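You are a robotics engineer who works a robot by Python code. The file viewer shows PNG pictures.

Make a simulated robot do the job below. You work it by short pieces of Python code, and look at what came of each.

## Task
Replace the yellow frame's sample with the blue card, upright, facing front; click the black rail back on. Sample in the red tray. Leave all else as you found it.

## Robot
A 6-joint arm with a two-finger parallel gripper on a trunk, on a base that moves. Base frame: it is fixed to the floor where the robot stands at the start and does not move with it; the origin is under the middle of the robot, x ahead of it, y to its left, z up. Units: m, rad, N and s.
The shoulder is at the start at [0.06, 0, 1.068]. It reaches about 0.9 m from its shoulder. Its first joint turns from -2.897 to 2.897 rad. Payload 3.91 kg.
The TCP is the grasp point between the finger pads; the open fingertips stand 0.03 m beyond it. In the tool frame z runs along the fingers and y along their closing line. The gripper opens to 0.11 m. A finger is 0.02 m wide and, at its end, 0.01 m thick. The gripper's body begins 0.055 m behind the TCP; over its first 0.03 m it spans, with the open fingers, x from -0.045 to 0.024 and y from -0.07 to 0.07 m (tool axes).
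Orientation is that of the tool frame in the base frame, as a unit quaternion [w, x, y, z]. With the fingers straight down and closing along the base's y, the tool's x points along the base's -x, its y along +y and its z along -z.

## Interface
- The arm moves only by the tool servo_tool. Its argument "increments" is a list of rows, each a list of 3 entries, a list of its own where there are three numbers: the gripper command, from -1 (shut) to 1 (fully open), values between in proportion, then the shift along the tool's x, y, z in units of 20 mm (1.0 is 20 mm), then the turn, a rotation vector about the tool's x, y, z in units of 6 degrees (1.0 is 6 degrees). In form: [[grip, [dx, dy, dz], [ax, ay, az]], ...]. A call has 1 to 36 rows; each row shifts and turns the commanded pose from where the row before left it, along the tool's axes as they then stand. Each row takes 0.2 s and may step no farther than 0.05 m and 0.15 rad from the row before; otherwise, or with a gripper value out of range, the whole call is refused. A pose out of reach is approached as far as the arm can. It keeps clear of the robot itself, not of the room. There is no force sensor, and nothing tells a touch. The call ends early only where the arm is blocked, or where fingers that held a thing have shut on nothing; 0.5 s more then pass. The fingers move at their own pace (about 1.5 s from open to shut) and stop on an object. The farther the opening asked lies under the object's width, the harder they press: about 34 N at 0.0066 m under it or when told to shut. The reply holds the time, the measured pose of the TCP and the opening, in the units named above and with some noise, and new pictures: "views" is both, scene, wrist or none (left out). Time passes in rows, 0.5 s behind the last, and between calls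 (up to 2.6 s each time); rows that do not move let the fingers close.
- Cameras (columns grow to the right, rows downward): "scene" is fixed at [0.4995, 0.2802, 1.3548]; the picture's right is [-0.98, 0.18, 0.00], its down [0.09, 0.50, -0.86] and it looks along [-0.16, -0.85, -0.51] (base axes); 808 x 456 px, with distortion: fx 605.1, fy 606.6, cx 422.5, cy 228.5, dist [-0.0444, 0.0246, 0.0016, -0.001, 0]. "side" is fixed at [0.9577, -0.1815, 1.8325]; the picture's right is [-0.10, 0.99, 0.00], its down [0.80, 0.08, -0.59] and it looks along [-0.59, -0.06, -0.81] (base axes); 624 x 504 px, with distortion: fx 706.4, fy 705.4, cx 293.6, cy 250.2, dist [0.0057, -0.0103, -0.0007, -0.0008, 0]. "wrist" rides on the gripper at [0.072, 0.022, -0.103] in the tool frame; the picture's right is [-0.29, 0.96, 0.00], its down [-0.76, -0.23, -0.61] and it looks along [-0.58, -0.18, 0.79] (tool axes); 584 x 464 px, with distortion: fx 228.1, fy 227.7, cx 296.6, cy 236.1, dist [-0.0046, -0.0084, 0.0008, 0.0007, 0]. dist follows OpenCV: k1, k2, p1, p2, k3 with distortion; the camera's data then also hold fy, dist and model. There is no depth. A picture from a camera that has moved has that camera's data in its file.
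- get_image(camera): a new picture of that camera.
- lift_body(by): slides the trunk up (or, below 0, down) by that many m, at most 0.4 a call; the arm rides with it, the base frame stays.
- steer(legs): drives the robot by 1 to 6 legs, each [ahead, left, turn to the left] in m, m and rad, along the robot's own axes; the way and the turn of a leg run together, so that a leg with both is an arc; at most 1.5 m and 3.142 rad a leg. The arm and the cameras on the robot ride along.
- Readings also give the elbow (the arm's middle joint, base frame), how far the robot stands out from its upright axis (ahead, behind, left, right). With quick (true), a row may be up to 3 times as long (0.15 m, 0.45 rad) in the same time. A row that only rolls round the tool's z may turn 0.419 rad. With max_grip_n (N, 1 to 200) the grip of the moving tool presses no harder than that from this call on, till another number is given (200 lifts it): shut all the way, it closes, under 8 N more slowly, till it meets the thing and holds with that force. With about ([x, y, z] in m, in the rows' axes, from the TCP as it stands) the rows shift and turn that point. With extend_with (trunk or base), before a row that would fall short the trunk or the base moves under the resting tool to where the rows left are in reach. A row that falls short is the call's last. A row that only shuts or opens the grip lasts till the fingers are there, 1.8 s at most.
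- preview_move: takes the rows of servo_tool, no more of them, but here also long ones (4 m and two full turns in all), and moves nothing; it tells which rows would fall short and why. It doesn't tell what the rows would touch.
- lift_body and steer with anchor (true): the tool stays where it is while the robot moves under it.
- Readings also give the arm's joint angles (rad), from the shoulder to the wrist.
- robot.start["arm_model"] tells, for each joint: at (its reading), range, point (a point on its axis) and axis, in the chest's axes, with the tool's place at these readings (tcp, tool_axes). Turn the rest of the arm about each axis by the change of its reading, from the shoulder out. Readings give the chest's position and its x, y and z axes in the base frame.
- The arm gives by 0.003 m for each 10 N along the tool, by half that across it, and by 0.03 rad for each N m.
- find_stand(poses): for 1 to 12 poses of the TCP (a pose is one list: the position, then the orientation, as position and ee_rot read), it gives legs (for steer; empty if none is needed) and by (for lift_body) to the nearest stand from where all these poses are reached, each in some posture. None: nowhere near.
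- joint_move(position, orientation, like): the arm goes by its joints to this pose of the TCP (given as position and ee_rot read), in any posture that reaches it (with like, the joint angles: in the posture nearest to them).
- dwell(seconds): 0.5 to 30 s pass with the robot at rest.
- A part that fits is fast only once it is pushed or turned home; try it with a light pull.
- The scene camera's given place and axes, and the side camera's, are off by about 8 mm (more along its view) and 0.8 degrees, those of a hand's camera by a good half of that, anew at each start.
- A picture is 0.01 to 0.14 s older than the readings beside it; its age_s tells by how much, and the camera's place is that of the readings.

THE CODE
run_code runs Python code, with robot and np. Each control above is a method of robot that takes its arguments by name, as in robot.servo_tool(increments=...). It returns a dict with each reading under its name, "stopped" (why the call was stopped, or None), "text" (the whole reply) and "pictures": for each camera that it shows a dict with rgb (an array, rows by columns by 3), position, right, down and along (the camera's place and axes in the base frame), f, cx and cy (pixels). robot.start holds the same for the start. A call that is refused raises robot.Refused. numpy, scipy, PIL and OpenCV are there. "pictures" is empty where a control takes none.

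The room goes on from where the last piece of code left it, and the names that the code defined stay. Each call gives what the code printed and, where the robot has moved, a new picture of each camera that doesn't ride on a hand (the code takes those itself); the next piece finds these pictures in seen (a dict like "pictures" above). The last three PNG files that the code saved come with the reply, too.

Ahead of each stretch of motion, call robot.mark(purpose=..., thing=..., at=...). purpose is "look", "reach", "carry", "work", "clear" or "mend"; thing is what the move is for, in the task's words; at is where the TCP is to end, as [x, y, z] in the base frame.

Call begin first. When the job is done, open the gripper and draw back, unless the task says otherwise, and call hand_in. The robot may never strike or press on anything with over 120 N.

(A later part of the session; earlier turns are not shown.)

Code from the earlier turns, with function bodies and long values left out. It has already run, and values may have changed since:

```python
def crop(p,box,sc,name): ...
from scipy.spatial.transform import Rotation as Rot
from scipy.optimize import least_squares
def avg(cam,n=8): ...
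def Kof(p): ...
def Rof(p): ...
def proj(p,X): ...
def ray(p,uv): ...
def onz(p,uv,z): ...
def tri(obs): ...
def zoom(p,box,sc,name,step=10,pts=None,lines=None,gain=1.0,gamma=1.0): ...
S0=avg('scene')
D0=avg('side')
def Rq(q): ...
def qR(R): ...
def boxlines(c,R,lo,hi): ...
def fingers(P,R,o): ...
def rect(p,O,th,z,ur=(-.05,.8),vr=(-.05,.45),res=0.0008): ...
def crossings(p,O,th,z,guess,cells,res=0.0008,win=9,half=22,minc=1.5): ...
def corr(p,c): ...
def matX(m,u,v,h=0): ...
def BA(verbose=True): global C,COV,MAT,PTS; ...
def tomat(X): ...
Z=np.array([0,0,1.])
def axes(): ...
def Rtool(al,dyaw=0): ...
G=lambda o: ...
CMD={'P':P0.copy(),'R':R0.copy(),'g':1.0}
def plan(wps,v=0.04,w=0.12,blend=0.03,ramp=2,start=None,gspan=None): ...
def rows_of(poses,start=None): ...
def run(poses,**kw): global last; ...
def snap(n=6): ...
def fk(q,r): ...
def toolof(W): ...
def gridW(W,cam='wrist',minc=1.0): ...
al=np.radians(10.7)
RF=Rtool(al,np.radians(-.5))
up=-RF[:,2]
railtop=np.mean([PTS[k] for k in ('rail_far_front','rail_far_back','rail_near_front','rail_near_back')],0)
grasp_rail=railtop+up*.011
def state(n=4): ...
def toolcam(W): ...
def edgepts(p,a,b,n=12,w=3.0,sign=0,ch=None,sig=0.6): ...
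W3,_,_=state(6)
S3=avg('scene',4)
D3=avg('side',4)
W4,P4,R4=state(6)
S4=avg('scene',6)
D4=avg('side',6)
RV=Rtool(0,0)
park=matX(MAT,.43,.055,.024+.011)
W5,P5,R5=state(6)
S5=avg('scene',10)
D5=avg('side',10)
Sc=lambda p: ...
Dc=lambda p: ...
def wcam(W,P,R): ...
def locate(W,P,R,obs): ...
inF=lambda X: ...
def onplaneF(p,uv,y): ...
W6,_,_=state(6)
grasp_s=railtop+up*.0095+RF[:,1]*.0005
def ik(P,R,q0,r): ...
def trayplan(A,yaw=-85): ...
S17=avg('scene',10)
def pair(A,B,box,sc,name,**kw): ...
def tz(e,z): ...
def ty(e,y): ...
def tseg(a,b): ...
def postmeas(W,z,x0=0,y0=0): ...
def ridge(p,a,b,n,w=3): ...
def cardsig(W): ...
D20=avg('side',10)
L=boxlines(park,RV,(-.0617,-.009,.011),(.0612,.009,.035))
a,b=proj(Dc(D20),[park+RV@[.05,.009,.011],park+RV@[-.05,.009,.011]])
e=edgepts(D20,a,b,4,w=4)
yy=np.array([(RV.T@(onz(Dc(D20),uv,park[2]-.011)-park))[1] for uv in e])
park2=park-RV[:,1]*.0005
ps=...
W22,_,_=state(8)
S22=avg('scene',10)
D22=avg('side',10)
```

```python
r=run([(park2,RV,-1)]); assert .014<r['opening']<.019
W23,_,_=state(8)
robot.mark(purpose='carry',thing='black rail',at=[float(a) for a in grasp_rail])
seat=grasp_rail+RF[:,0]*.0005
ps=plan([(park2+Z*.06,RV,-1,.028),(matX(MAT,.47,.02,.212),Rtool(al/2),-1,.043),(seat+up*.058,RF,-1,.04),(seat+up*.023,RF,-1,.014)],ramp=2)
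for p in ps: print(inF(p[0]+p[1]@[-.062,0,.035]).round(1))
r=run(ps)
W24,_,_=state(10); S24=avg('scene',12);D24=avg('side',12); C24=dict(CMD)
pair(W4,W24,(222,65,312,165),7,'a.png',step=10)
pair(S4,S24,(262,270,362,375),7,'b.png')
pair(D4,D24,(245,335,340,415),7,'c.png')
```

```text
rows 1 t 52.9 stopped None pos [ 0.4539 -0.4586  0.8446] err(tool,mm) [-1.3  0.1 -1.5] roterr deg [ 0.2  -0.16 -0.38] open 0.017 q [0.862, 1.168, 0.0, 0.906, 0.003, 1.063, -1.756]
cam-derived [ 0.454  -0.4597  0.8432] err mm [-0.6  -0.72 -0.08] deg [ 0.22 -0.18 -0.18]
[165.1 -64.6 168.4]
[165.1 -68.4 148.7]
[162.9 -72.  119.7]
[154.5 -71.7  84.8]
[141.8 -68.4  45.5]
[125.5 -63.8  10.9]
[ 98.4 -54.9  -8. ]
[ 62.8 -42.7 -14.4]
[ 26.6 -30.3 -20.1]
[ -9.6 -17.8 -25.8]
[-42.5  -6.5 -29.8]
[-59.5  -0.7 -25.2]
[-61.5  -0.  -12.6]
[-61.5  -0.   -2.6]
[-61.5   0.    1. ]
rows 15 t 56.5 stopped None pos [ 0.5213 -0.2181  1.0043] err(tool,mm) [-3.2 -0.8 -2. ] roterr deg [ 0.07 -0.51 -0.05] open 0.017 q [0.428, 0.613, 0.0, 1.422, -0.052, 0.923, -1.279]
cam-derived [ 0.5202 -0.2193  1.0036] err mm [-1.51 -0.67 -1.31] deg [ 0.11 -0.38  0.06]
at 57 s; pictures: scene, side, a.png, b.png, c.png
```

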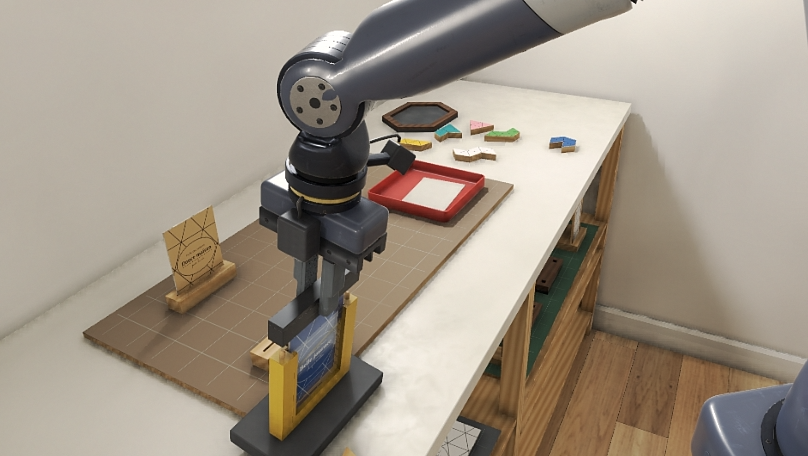

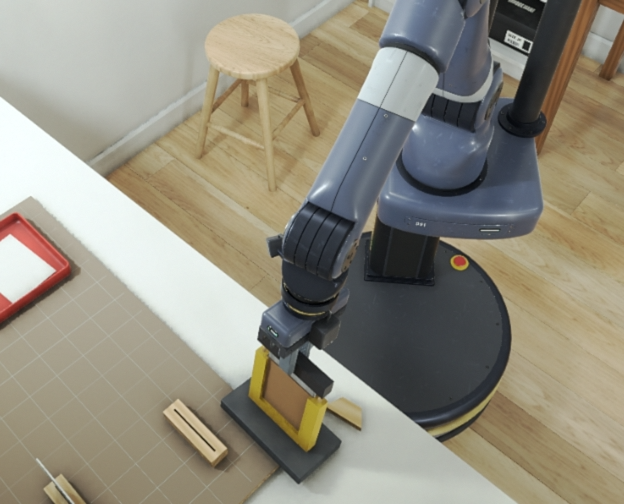

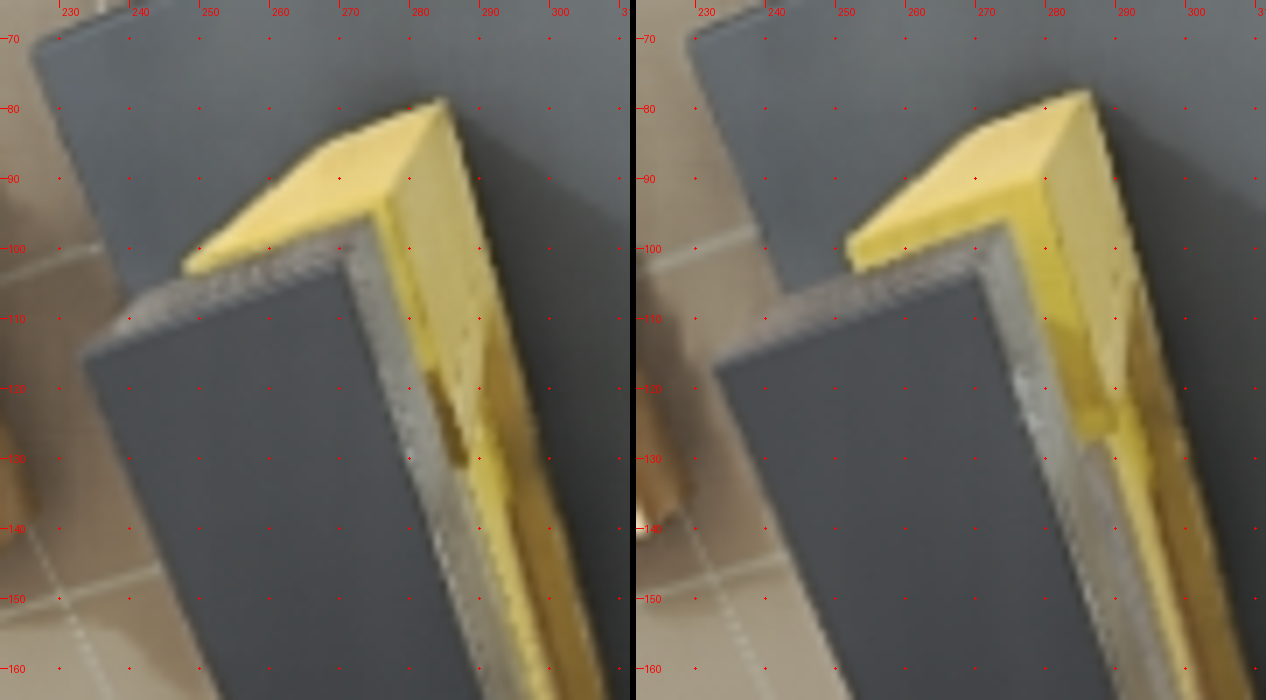

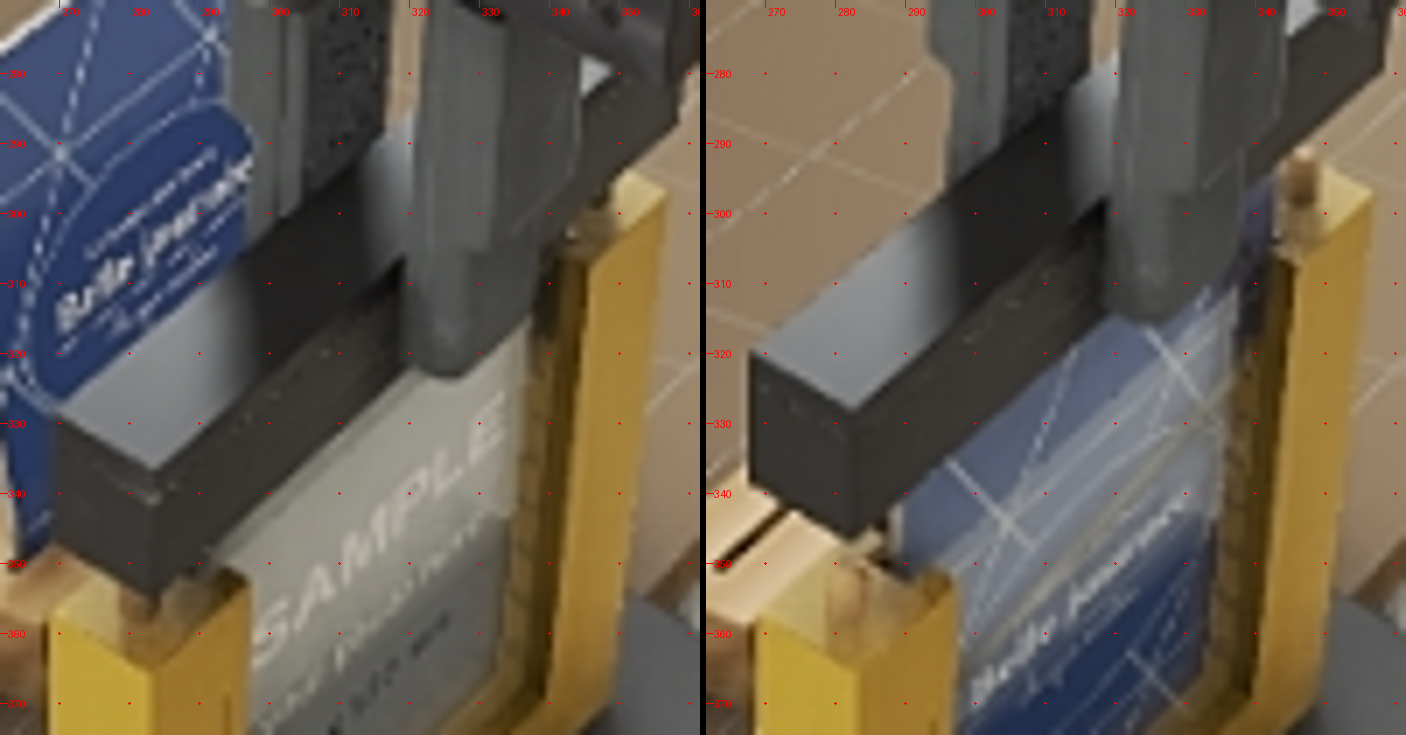

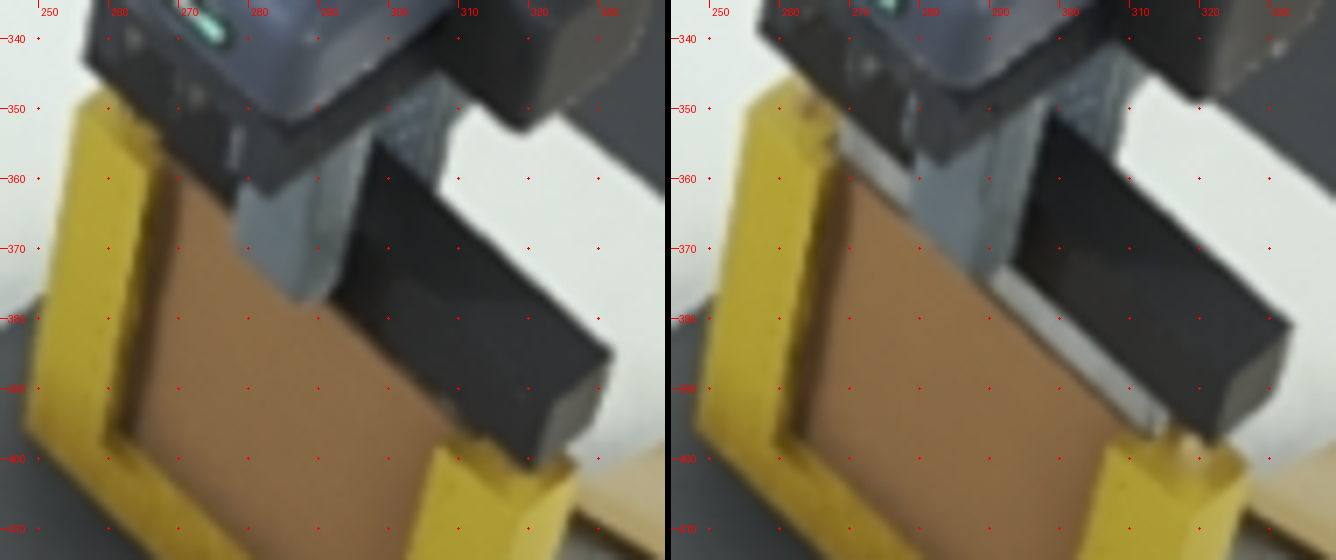

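```python
F2W=lambda v: railtop+RF@(np.array(v,float)/1000)
# edges: (a,b,adjustable axis,sign,ch)
FE=[((84,-40,145),(84,-15,145),0),((84,0,145),(84,40,145),0),((78,-44.3,145),(45,-44.3,145),1),((75,44.3,145),(-75,44.3,145),1),((-84,28,145),(-84,42,145),0),
((61.3,-8.8,34),(61.3,-8.8,125),1),((61.3,-6,145),(61.3,6,145),0),((58,8.8,145),(-35,8.8,145),1)]
def edgeobs(p,E,tf,w=2.5,step=8):
    out=[]
    for e in E:
        a,b=proj(p,[tf(e[0]),tf(e[1])]); n=max(2,int(np.linalg.norm(b-a)/step)); out.append(edgepts(p,a,b,n,w=w,sign=e[3] if len(e)>3 else 0))
    return out
def edgeres(p,E,obs,tf):
    r=[]
    for e,pts in zip(E,obs):
        A,B=tf(e[0])-p['position'],tf(e[1])-p['position']; n=np.cross(A,B); n/=np.linalg.norm(n)
        r.append(np.array([ray(p,uv)@n*p['f'] for uv in pts]))
    return r
def fitframe(W,P,R,E,verbose=True):
    x=np.zeros(6); mk=lambda x: corr(wcam(W,P+R@x[:3],R@Rot.from_rotvec(x[3:]).as_matrix()),C['wrist'])
    g=gridW(wcam(W,P,R)); X=np.array([matX(MAT,MAT[4]*.05*k,MAT[4]*(.03+.05*j)) for k,j in g]);U=np.array(list(g.values()))
    for w in (3,1.5):
        obs=edgeobs(mk(x),E,F2W,w=w)
        o=least_squares(lambda x:np.concatenate(edgeres(mk(x),E,obs,F2W)+[(proj(mk(x),X)-U).ravel(),x[:3]/.003*.2,x[3:]/.01*.2]),x,loss='soft_l1',f_scale=.2,x_scale=.001);x=o.x
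    if verbose: print(len(g),'d mm',(x[:3]*1000).round(2),'deg',np.degrees(x[3:]).round(2),'edge res',[round(float(np.median(a)),2) for a in edgeres(mk(x),E,obs,F2W)])
    return P+R@x[:3],R@Rot.from_rotvec(x[3:]).as_matrix()
def railsig(W):
    e=edgepts(W,(238,114.5),(266,104.3),n=4,sign=-1,w=1.5); e2=edgepts(W,(270.5,106),(296,184),sign=1,w=2,n=4); e3=edgepts(W,(236,125),(264,191),sign=-1,w=2,n=4)
    e4=edgepts(W,(255,102),(273,96),n=3,sign=-1,w=2,ch=[1,1,-1])
    print('end x',tz(e,.011)[:,0].round(2),'front y',tz(e2,.011)[:,1].round(2),'back y',tz(e3,.011)[:,1].round(2),'low end x',tz(e4,.035)[:,0].round(2))
fits={}
for n,W,P in (('3',W3,grasp_rail),('4',W4,grasp_rail+up*.014),('24',W24,C24['P'])):
    print(n); fits[n]=Pf,Rf=fitframe(W,P,RF,FE); railsig(W)
    print('  holes in F',inF(Pf+Rf@[.0533,0,.035]).round(2),inF(Pf+Rf@[-.0533,0,.035]).round(2))
# fixed cameras: rail's near end
RE_S=[((-61.4,-8.8,3),(-61.4,-8.8,21),0),((-61.4,-6,0),(-61.4,6,0),0),((-58,8.8,0),(-42,8.8,0),0),((-58,-8.8,0),(-42,-8.8,0),0),((40,8.8,24),(58,8.8,24),0),((-61.4,-6,24),(-61.4,6,24),0),((61.4,8.8,14),(61.4,8.8,22),0)]
RE_D=[((-61.4,8.8,3),(-61.4,8.8,17),0),((-58,8.8,0),(-25,8.8,0),0),((-61.4,-6,0),(-61.4,6,0),0),((-61.4,-8.8,4),(-61.4,-8.8,20),0),((-59,-8.8,24),(-47,-8.8,24),0)]
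def fitrail(S,D,dz):
    x=np.array([0,0,dz,0,0.])
    mk=lambda x:(lambda v:F2W(np.array(v)+x[:3]+np.array([0,x[3],x[4]])*(v[0]+53.3)/106.6))
    for w in (2.5,1.2):
        o1=edgeobs(Sc(S),RE_S,mk(x),w=w,step=4);o2=edgeobs(Dc(D),RE_D,mk(x),w=w,step=4)
        f=lambda x:edgeres(Sc(S),RE_S,o1,mk(x))+edgeres(Dc(D),RE_D,o2,mk(x))
        x=least_squares(lambda x:np.concatenate(f(x)+[x[3:]*.3]),x,loss='soft_l1',f_scale=.2).x
    print('rail near hole offset',x.round(2),[round(float(np.median(a)),2) for a in f(x)]); return x
fitrail(S0,D0,0);fitrail(S3,D3,0);fitrail(S4,D4,-14);fitrail(S24,D24,-23);
```

```text
3
5 d mm [-0.18  0.1   1.23] deg [ 0.17 -0.14 -0.06] edge res [-0.32, 0.01, 0.31, -0.13, -0.26, 0.04, -0.15, 0.01]
end x [60.14 60.17 60.2  60.23] front y [9.22 9.21 9.15 9.14] back y [-8.74 -8.84 -8.79 -8.79] low end x [60.37 60.3  60.25]
  holes in F [53.03 -0.06 25.37] [-53.57   0.06  25.1 ]
4
6 d mm [-0.22 -0.23  0.72] deg [ 0.1  -0.1  -0.03] edge res [-0.36, 0.03, 0.29, -0.1, -0.17, 0.06, -0.13, 0.1]
end x [60.14 60.17 60.2  60.23] front y [9.17 9.16 9.1  9.09] back y [-8.74 -8.84 -8.79 -8.74] low end x [60.37 60.3  60.25]
  holes in F [53.02 -0.31 10.81] [-53.58  -0.27  10.63]
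24
15 d mm [-0.96 -1.42  0.11] deg [ 0.07 -0.22  0.11] edge res [-0.42, 0.02, 0.22, -0.08, -0.12, 0.07, -0.13, -0.06]
end x [61.29 61.31 61.33 61.35] front y [8.95 8.93 9.   8.98] back y [-9.07 -9.14 -9.15 -9.06] low end x [62.15 62.08 62.01]
  holes in F [52.71 -1.37  1.31] [-53.89  -1.57   0.91]
rail near hole offset [-0.38 -0.22  0.01  0.96  0.37] [-0.29, -0.42, -0.09, 0.0, -0.01, 0.4, -0.05, 0.04, -0.08, 0.72, -0.35, 0.07]
rail near hole offset [-0.36 -0.18  0.07  0.93  0.3 ] [-0.16, -0.49, -0.21, 0.08, -0.02, 0.39, -0.24, 0.06, -0.08, 0.64, -0.38, 0.11]
rail near hole offset [ -0.13  -0.24 -13.82   0.96   0.21] [-0.07, -0.45, -0.21, 0.08, -0.02, 0.47, -0.04, -0.0, 0.0, 0.54, -0.15, -0.25]
rail near hole offset [ -0.65  -1.15 -24.78   0.84   0.35] [-0.08, -0.54, -0.42, 0.16, 0.04, 0.25, -0.06, 0.07, -0.06, 0.56, -0.61, 0.04]
at 57 s; pictures: none, as the robot has not moved
```

```python
seat2=seat+RF@np.array([.00065,.0012,0])
r=run(plan([(seat2+up*.019,RF,-1,.004),(seat2+up*.0125,RF,-1,.004)],ramp=1))
W25,_,_=state(10); S25=avg('scene',12);D25=avg('side',12); C25=dict(CMD)
Pf,Rf=fitframe(W25,CMD['P'],RF,FE); railsig(W25)
print('  holes in F',inF(Pf+Rf@[.0533,0,.035]).round(2),inF(Pf+Rf@[-.0533,0,.035]).round(2))
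fitrail(S25,D25,-14)
pair(W4,W25,(226,72,300,142),9,'a.png',step=5)
pair(S4,S25,(262,270,362,375),7,'b.png')
pair(D4,D25,(290,360,340,415),12,'c.png',step=5)
```

```text
rows 4 t 57.6 stopped None pos [ 0.5188 -0.2188  0.9947] err(tool,mm) [-1.7  1.2 -3.3] roterr deg [ 0.07 -0.51 -0.05] open 0.017 q [0.429, 0.627, 0.0, 1.436, -0.054, 0.895, -1.279]
cam-derived [ 0.52   -0.2191  0.9938] err mm [-2.18  0.27 -2.2 ] deg [ 0.12 -0.42  0.1 ]
14 d mm [-0.6  -0.04 -0.19] deg [ 0.08 -0.23  0.09] edge res [-0.31, -0.04, 0.25, -0.16, -0.23, 0.04, -0.14, -0.06]
end x [61.29 61.31 61.33 61.35] front y [8.95 8.88 9.   8.98] back y [-9.07 -9.14 -9.15 -9.06] low end x [62.15 62.08 62.01]
  holes in F [53.7   1.2  11.53] [-52.89   1.03  11.1 ]
rail near hole offset [  0.3    1.34 -14.63   0.84   0.14] [-0.08, -0.64, -0.57, 0.2, -0.03, 0.2, -0.08, -0.04, -0.07, 0.61, -0.09, -0.07]
at 58 s; pictures: scene, side, a.png, b.png, c.png
```

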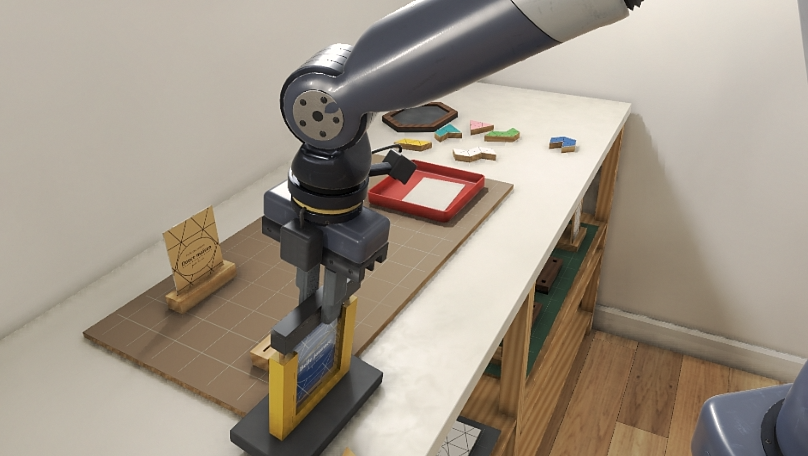

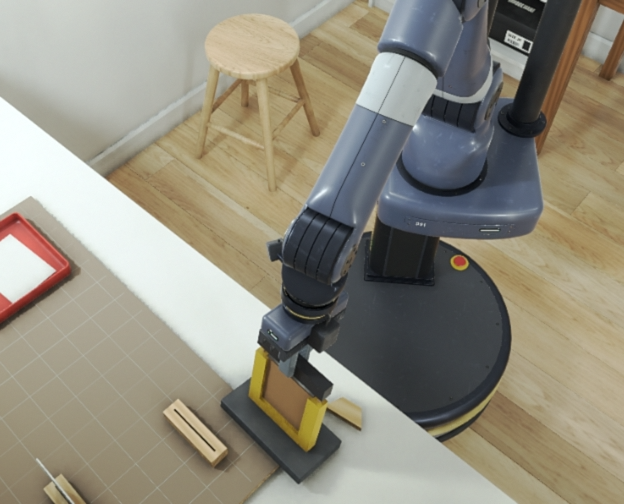

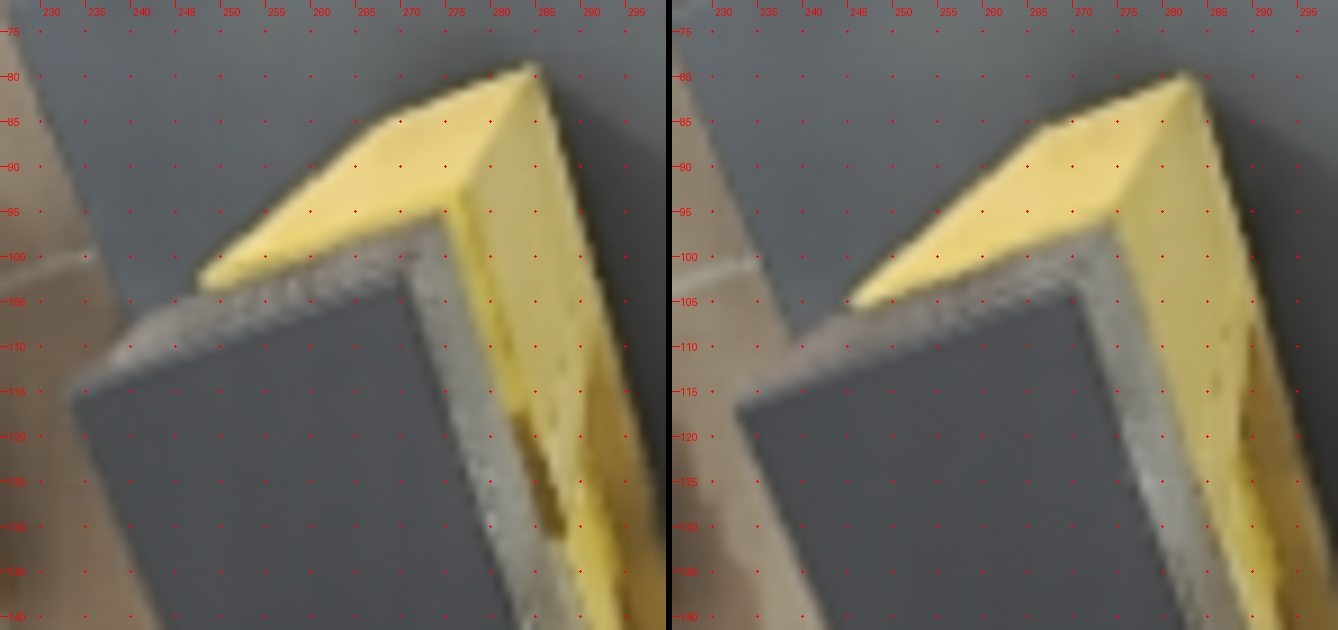

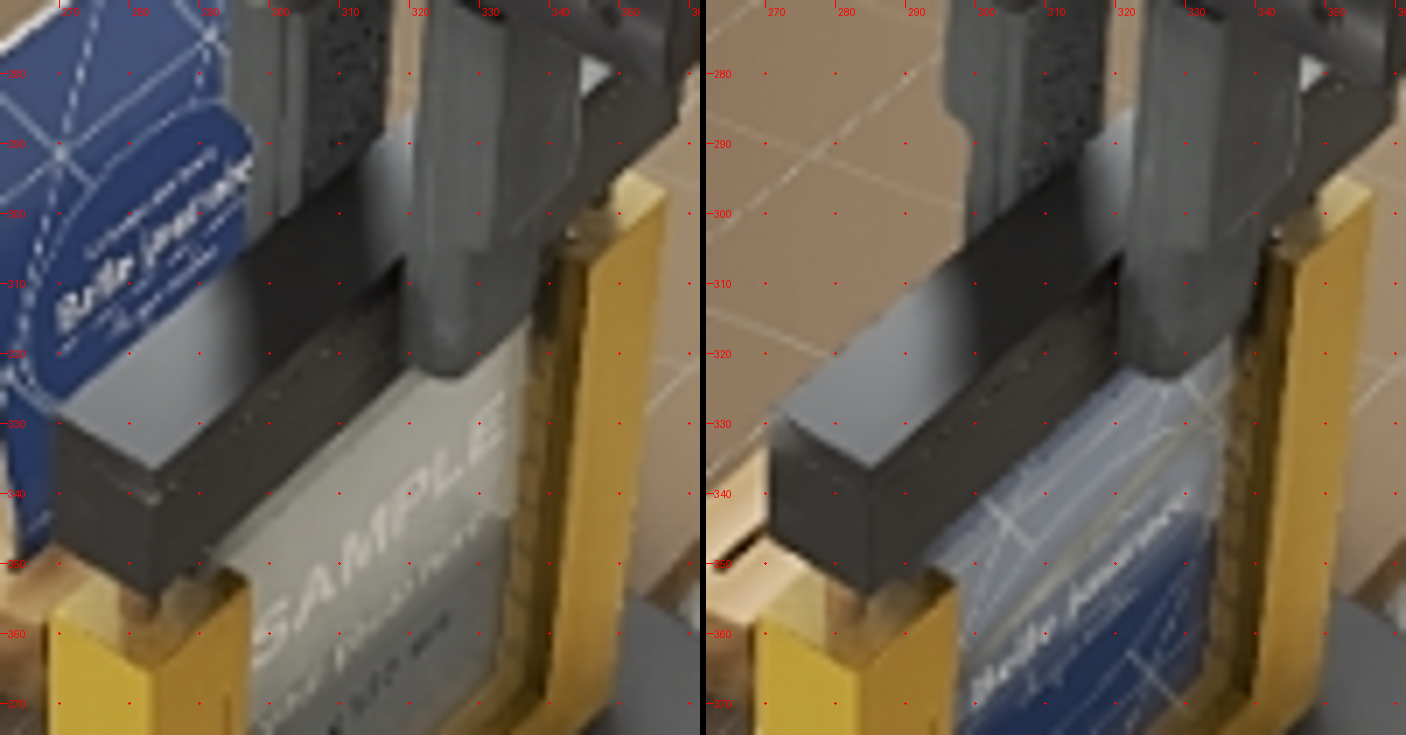

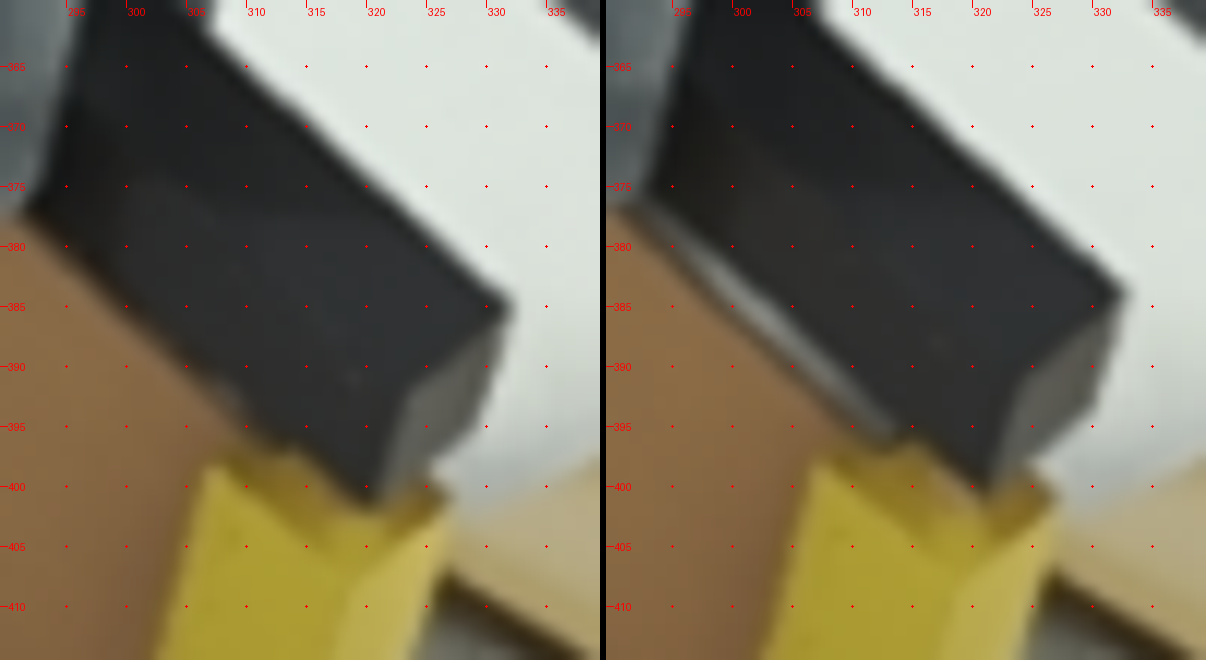

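```python
seat3=seat2+RF@np.array([-.00035,-.00115,0])
r=run(plan([(seat3+up*.0095,RF,-1,.003),(seat3+up*.007,RF,-1,.003)],ramp=1))
W26,_,_=state(10); S26=avg('scene',12);D26=avg('side',12); C26=dict(CMD)
Pf,Rf=fitframe(W26,CMD['P'],RF,FE); railsig(W26)
print('  holes in F',inF(Pf+Rf@[.0533,0,.035]).round(2),inF(Pf+Rf@[-.0533,0,.035]).round(2))
fitrail(S26,D26,-9)
pair(W3,W26,(226,72,300,142),9,'a.png',step=5)
pair(S3,S26,(262,270,362,375),7,'b.png')
```

```text
rows 3 t 58.5 stopped None pos [ 0.5214 -0.2209  0.9892] err(tool,mm) [-1.4  0.1 -2.8] roterr deg [ 0.07 -0.51 -0.05] open 0.017 q [0.429, 0.637, 0.0, 1.433, -0.054, 0.887, -1.279]
cam-derived [ 0.5218 -0.2213  0.9882] err mm [-1.26 -0.27 -1.74] deg [ 0.12 -0.45  0.14]
13 d mm [-0.53 -0.38 -1.  ] deg [ 0.13 -0.23  0.09] edge res [-0.36, -0.03, 0.2, -0.12, -0.22, 0.1, -0.1, 0.01]
end x [61.29 61.31 61.33 61.35] front y [8.95 8.88 9.   8.98] back y [-9.07 -9.14 -9.15 -9.06] low end x [62.15 62.08 62.01]
  holes in F [53.43 -0.33 16.21] [-53.17  -0.5   15.79]
rail near hole offset [ -0.19  -0.56 -10.36   1.22   0.56] [-0.38, -0.37, 0.1, -0.48, 0.06, 0.46, -0.08, -0.02, -0.08, 0.63, -0.26, 0.02]
at 58 s; pictures: scene, side, a.png, b.png
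```

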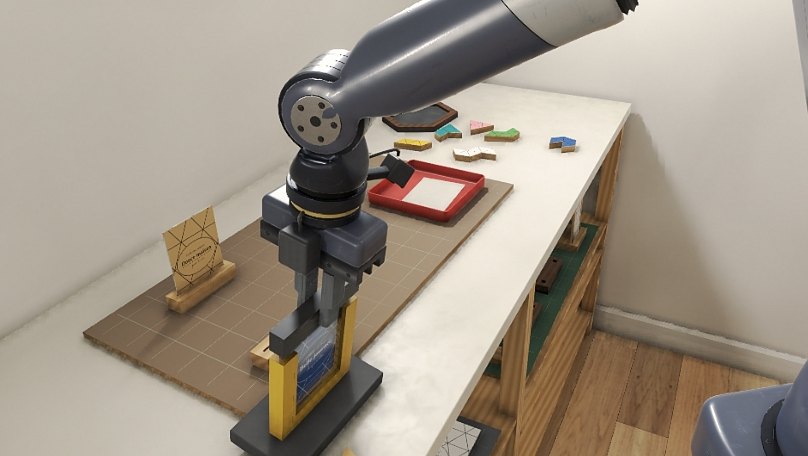

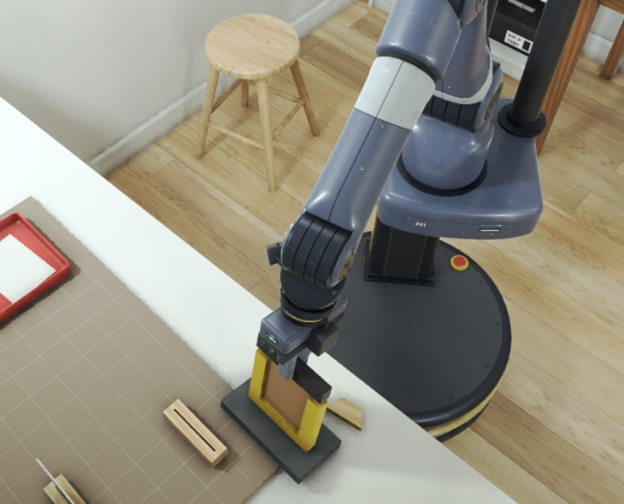

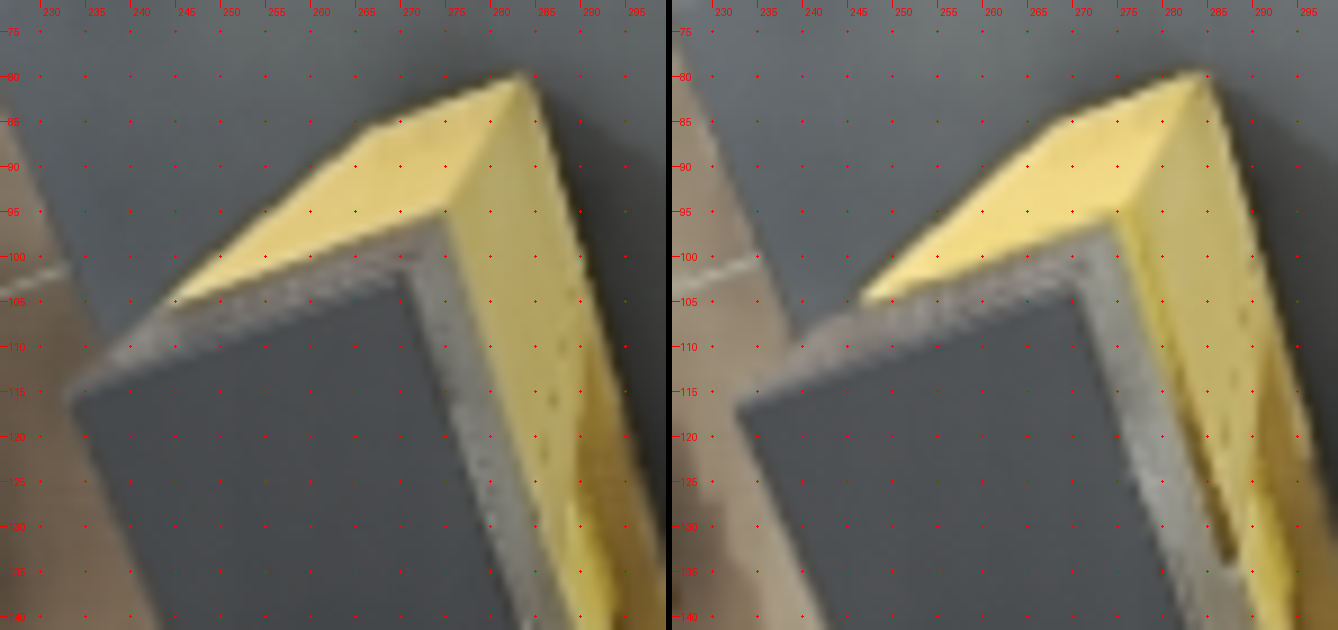

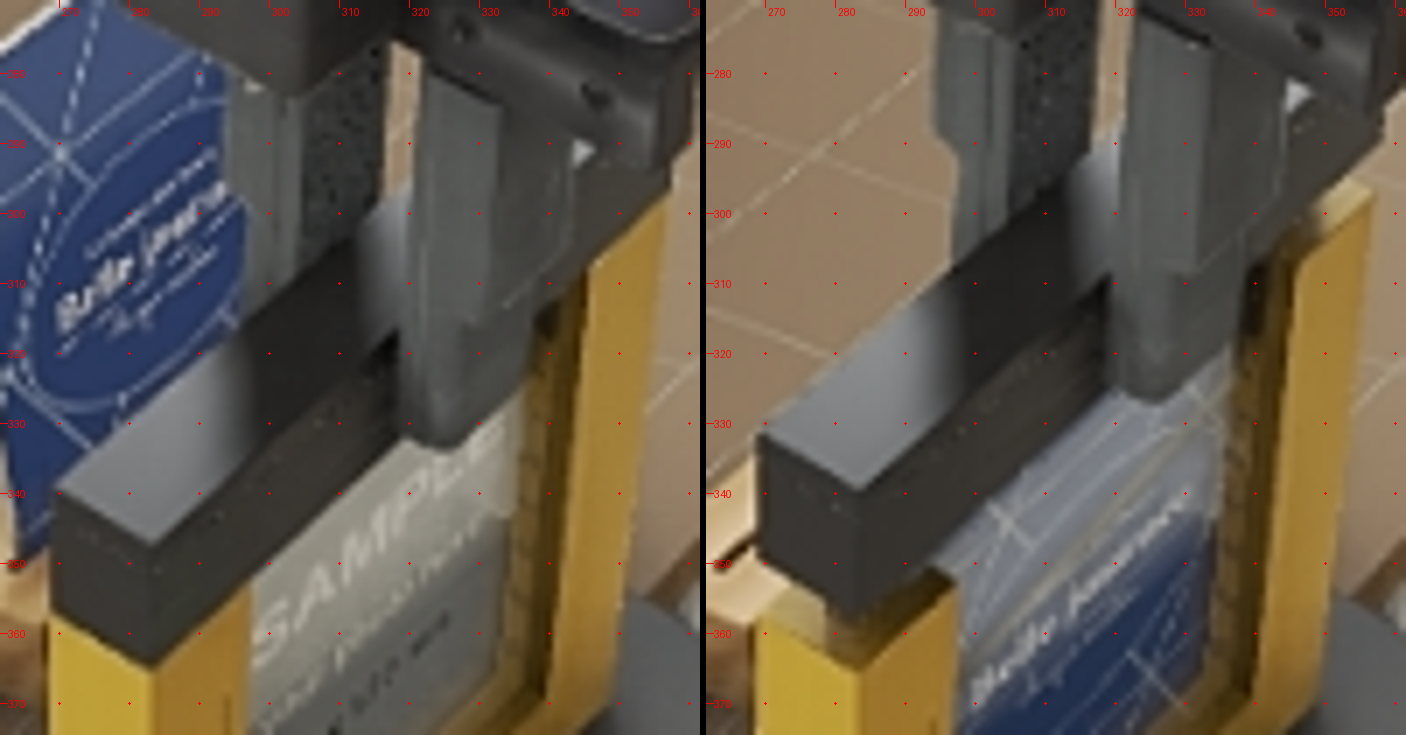

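```python
seat4=seat3+RF@np.array([0,.0002,0])
robot.mark(purpose='work',thing='black rail',at=[float(a) for a in seat4-up*.002])
r=run(plan([(seat4-up*.0075,RF,-1,.0025)],ramp=1))
W27,_,_=state(10); S27=avg('scene',12);D27=avg('side',12); C27=dict(CMD)
Pf,Rf=fitframe(W27,grasp_rail,RF,FE); railsig(W27)
print('  holes in F',inF(Pf+Rf@[.0533,0,.035]).round(2),inF(Pf+Rf@[-.0533,0,.035]).round(2))
fitrail(S27,D27,0)
pair(W3,W27,(226,72,300,142),9,'a.png',step=5)
pair(S3,S27,(262,270,362,375),7,'b.png')
pair(D3,D27,(245,335,340,420),7,'c.png')
```

```text
rows 7 t 60.0 stopped None pos [ 0.5234 -0.2208  0.9788] err(tool,mm) [-2.7  0.4 -6.8] roterr deg [-0.03 -0.29  0.09] open 0.017 q [0.431, 0.661, 0.0, 1.431, -0.054, 0.869, -1.279]
cam-derived [ 0.524  -0.2226  0.9779] err mm [-1.67 -1.04 -5.61] deg [ 0.07 -0.24 -0.02]
13 d mm [ 0.03 -0.42  1.98] deg [ 0.06 -0.2   0.05] edge res [-0.31, 0.02, 0.17, -0.16, -0.21, 0.01, -0.1, -0.07]
end x [61.29 61.31 61.33 61.35] front y [8.91 8.88 9.   8.98] back y [-9.12 -9.19 -9.15 -9.06] low end x [62.15 62.08 62.01]
  holes in F [53.21 -0.4  26.16] [-53.39  -0.5   25.8 ]
rail near hole offset [-0.32 -0.35 -0.01  0.96  0.19] [-0.18, -0.47, -0.21, 0.08, 0.07, 0.41, -0.5, 0.09, -0.09, 0.58, -0.45, 0.16]
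at 60 s; pictures: scene, side, a.png, b.png, c.png
```

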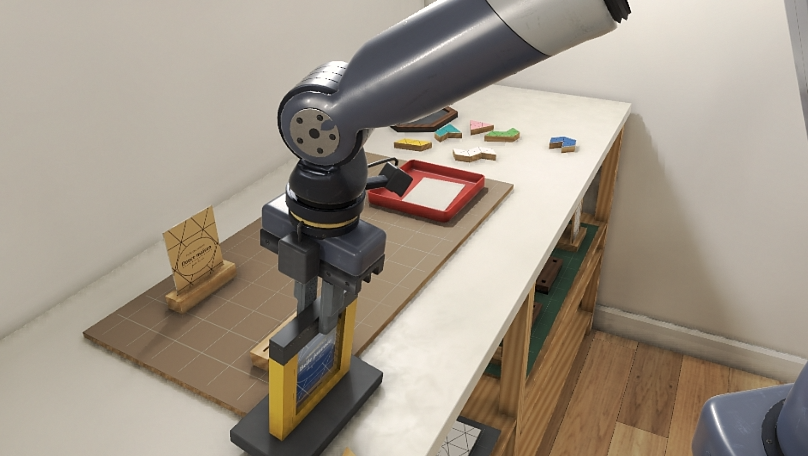

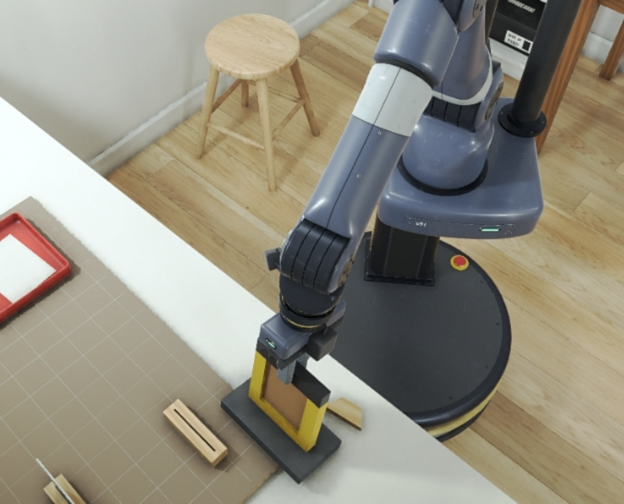

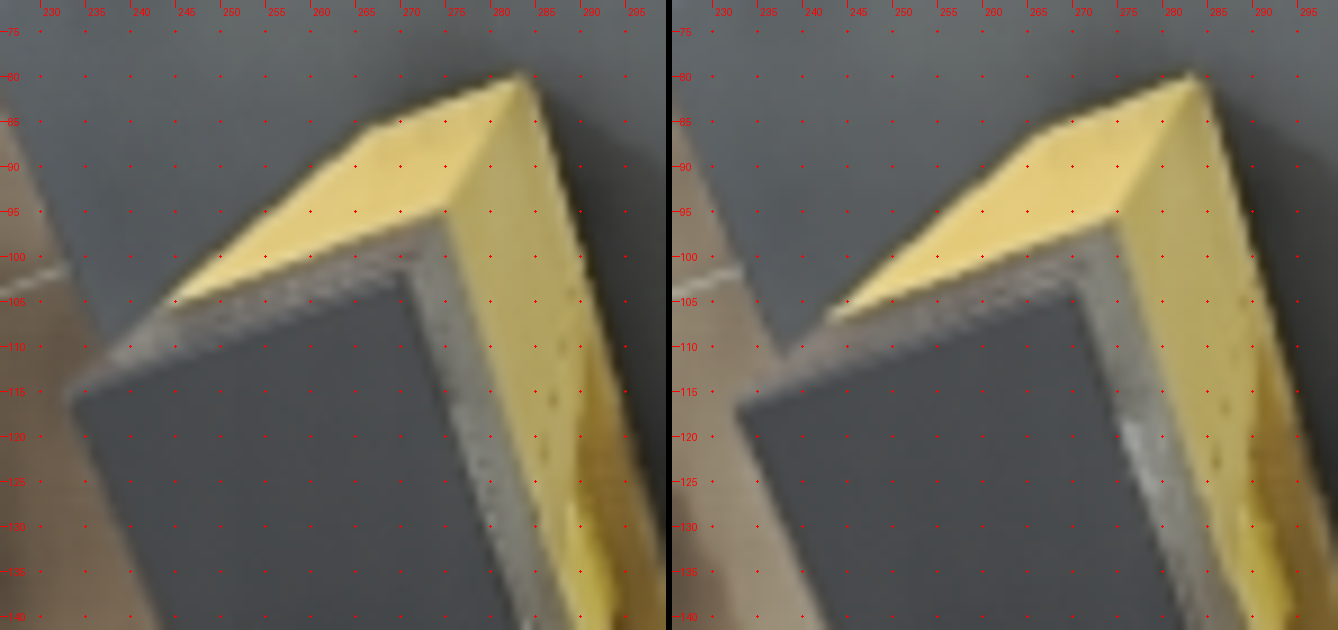

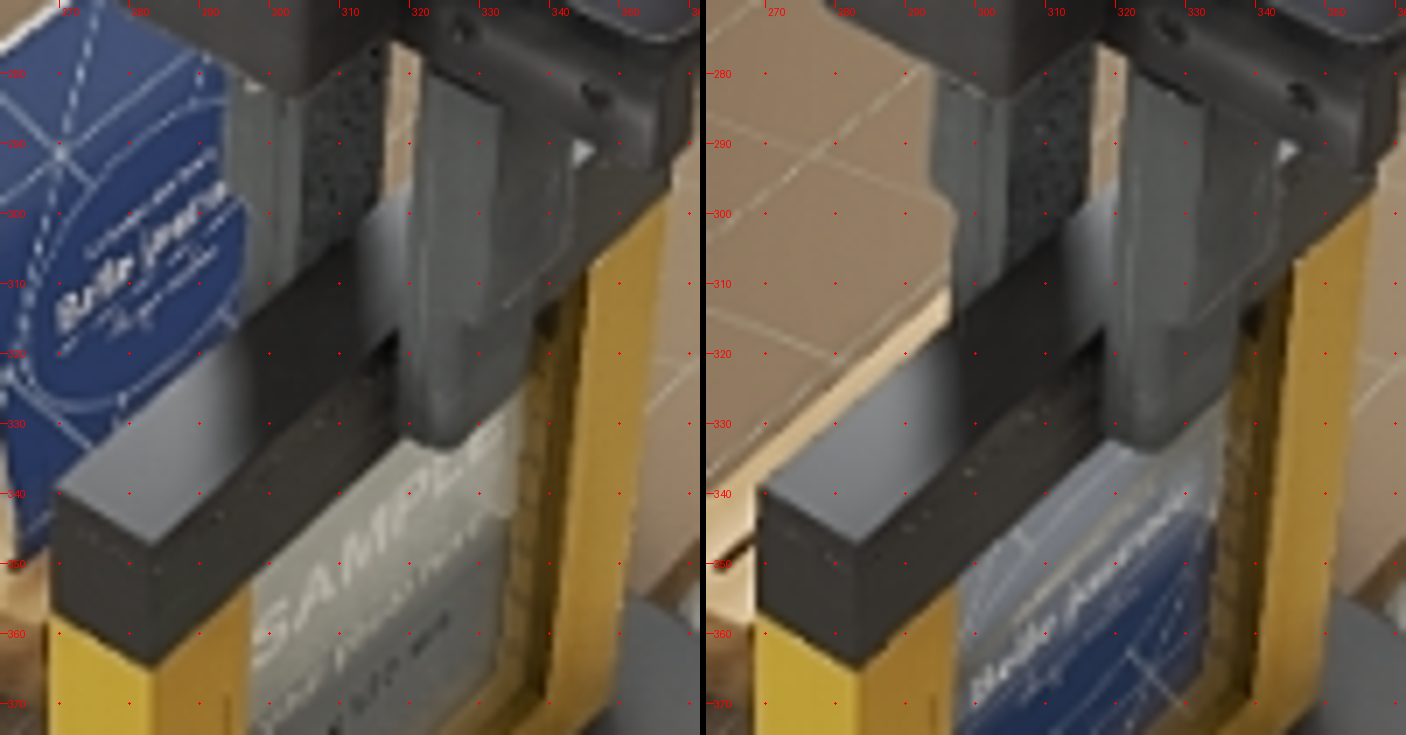

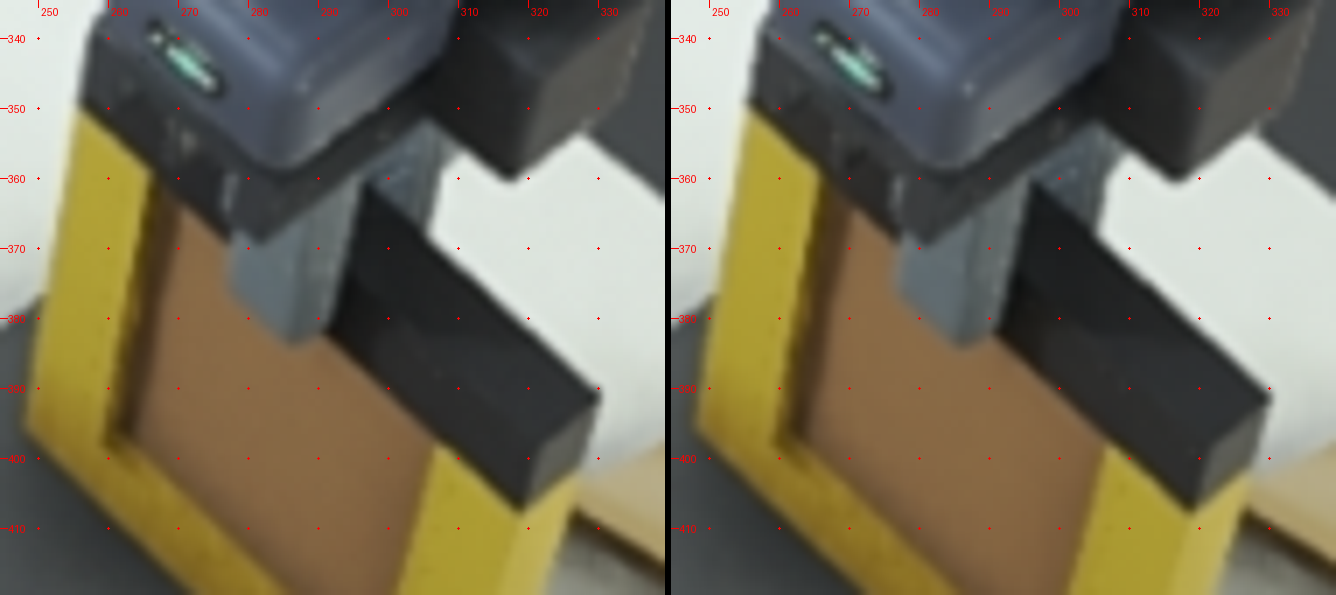

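```python
ps=[(seat4-up*z,RF,-1) for z in (.0088,.0095,.0095,.007,.004,.002,.001,.0005,.0005)]
r=run(ps)
W28,_,_=state(10); S28=avg('scene',12);D28=avg('side',12)
Pf,Rf=fitframe(W28,grasp_rail,RF,FE); railsig(W28)
print('  holes in F',inF(Pf+Rf@[.0533,0,.035]).round(2),inF(Pf+Rf@[-.0533,0,.035]).round(2))
fitrail(S28,D28,0)
pair(W27,W28,(226,72,300,142),9,'a.png',step=5)
pair(S27,S28,(262,270,362,375),7,'b.png')
```

```text
rows 9 t 63.0 stopped None pos [ 0.5238 -0.2215  0.9816] err(tool,mm) [-2.4 -0.9 -2.4] roterr deg [ 0.18 -0.46 -0.05] open 0.017 q [0.429, 0.654, 0.0, 1.433, -0.054, 0.871, -1.278]
cam-derived [ 0.5224 -0.2225  0.98  ] err mm [-0.74 -0.14 -0.99] deg [ 0.11 -0.41  0.07]
13 d mm [-0.16 -0.6   0.64] deg [ 0.09 -0.24  0.1 ] edge res [-0.37, 0.01, 0.23, -0.12, -0.3, 0.09, -0.08, -0.07]
end x [61.29 61.31 61.33 61.35] front y [8.91 8.88 9.   8.98] back y [-9.12 -9.19 -9.15 -9.12] low end x [62.15 62.08 62.01]
  holes in F [53.   -0.57 24.86] [-53.6   -0.75  24.42]
rail near hole offset [-0.54 -0.3  -1.71  0.96  3.06] [-0.23, -0.29, -0.28, 0.01, 0.09, 1.17, 0.03, 0.13, -0.03, 0.62, -0.41, 0.03]
at 63 s; pictures: scene, side, a.png, b.png
```

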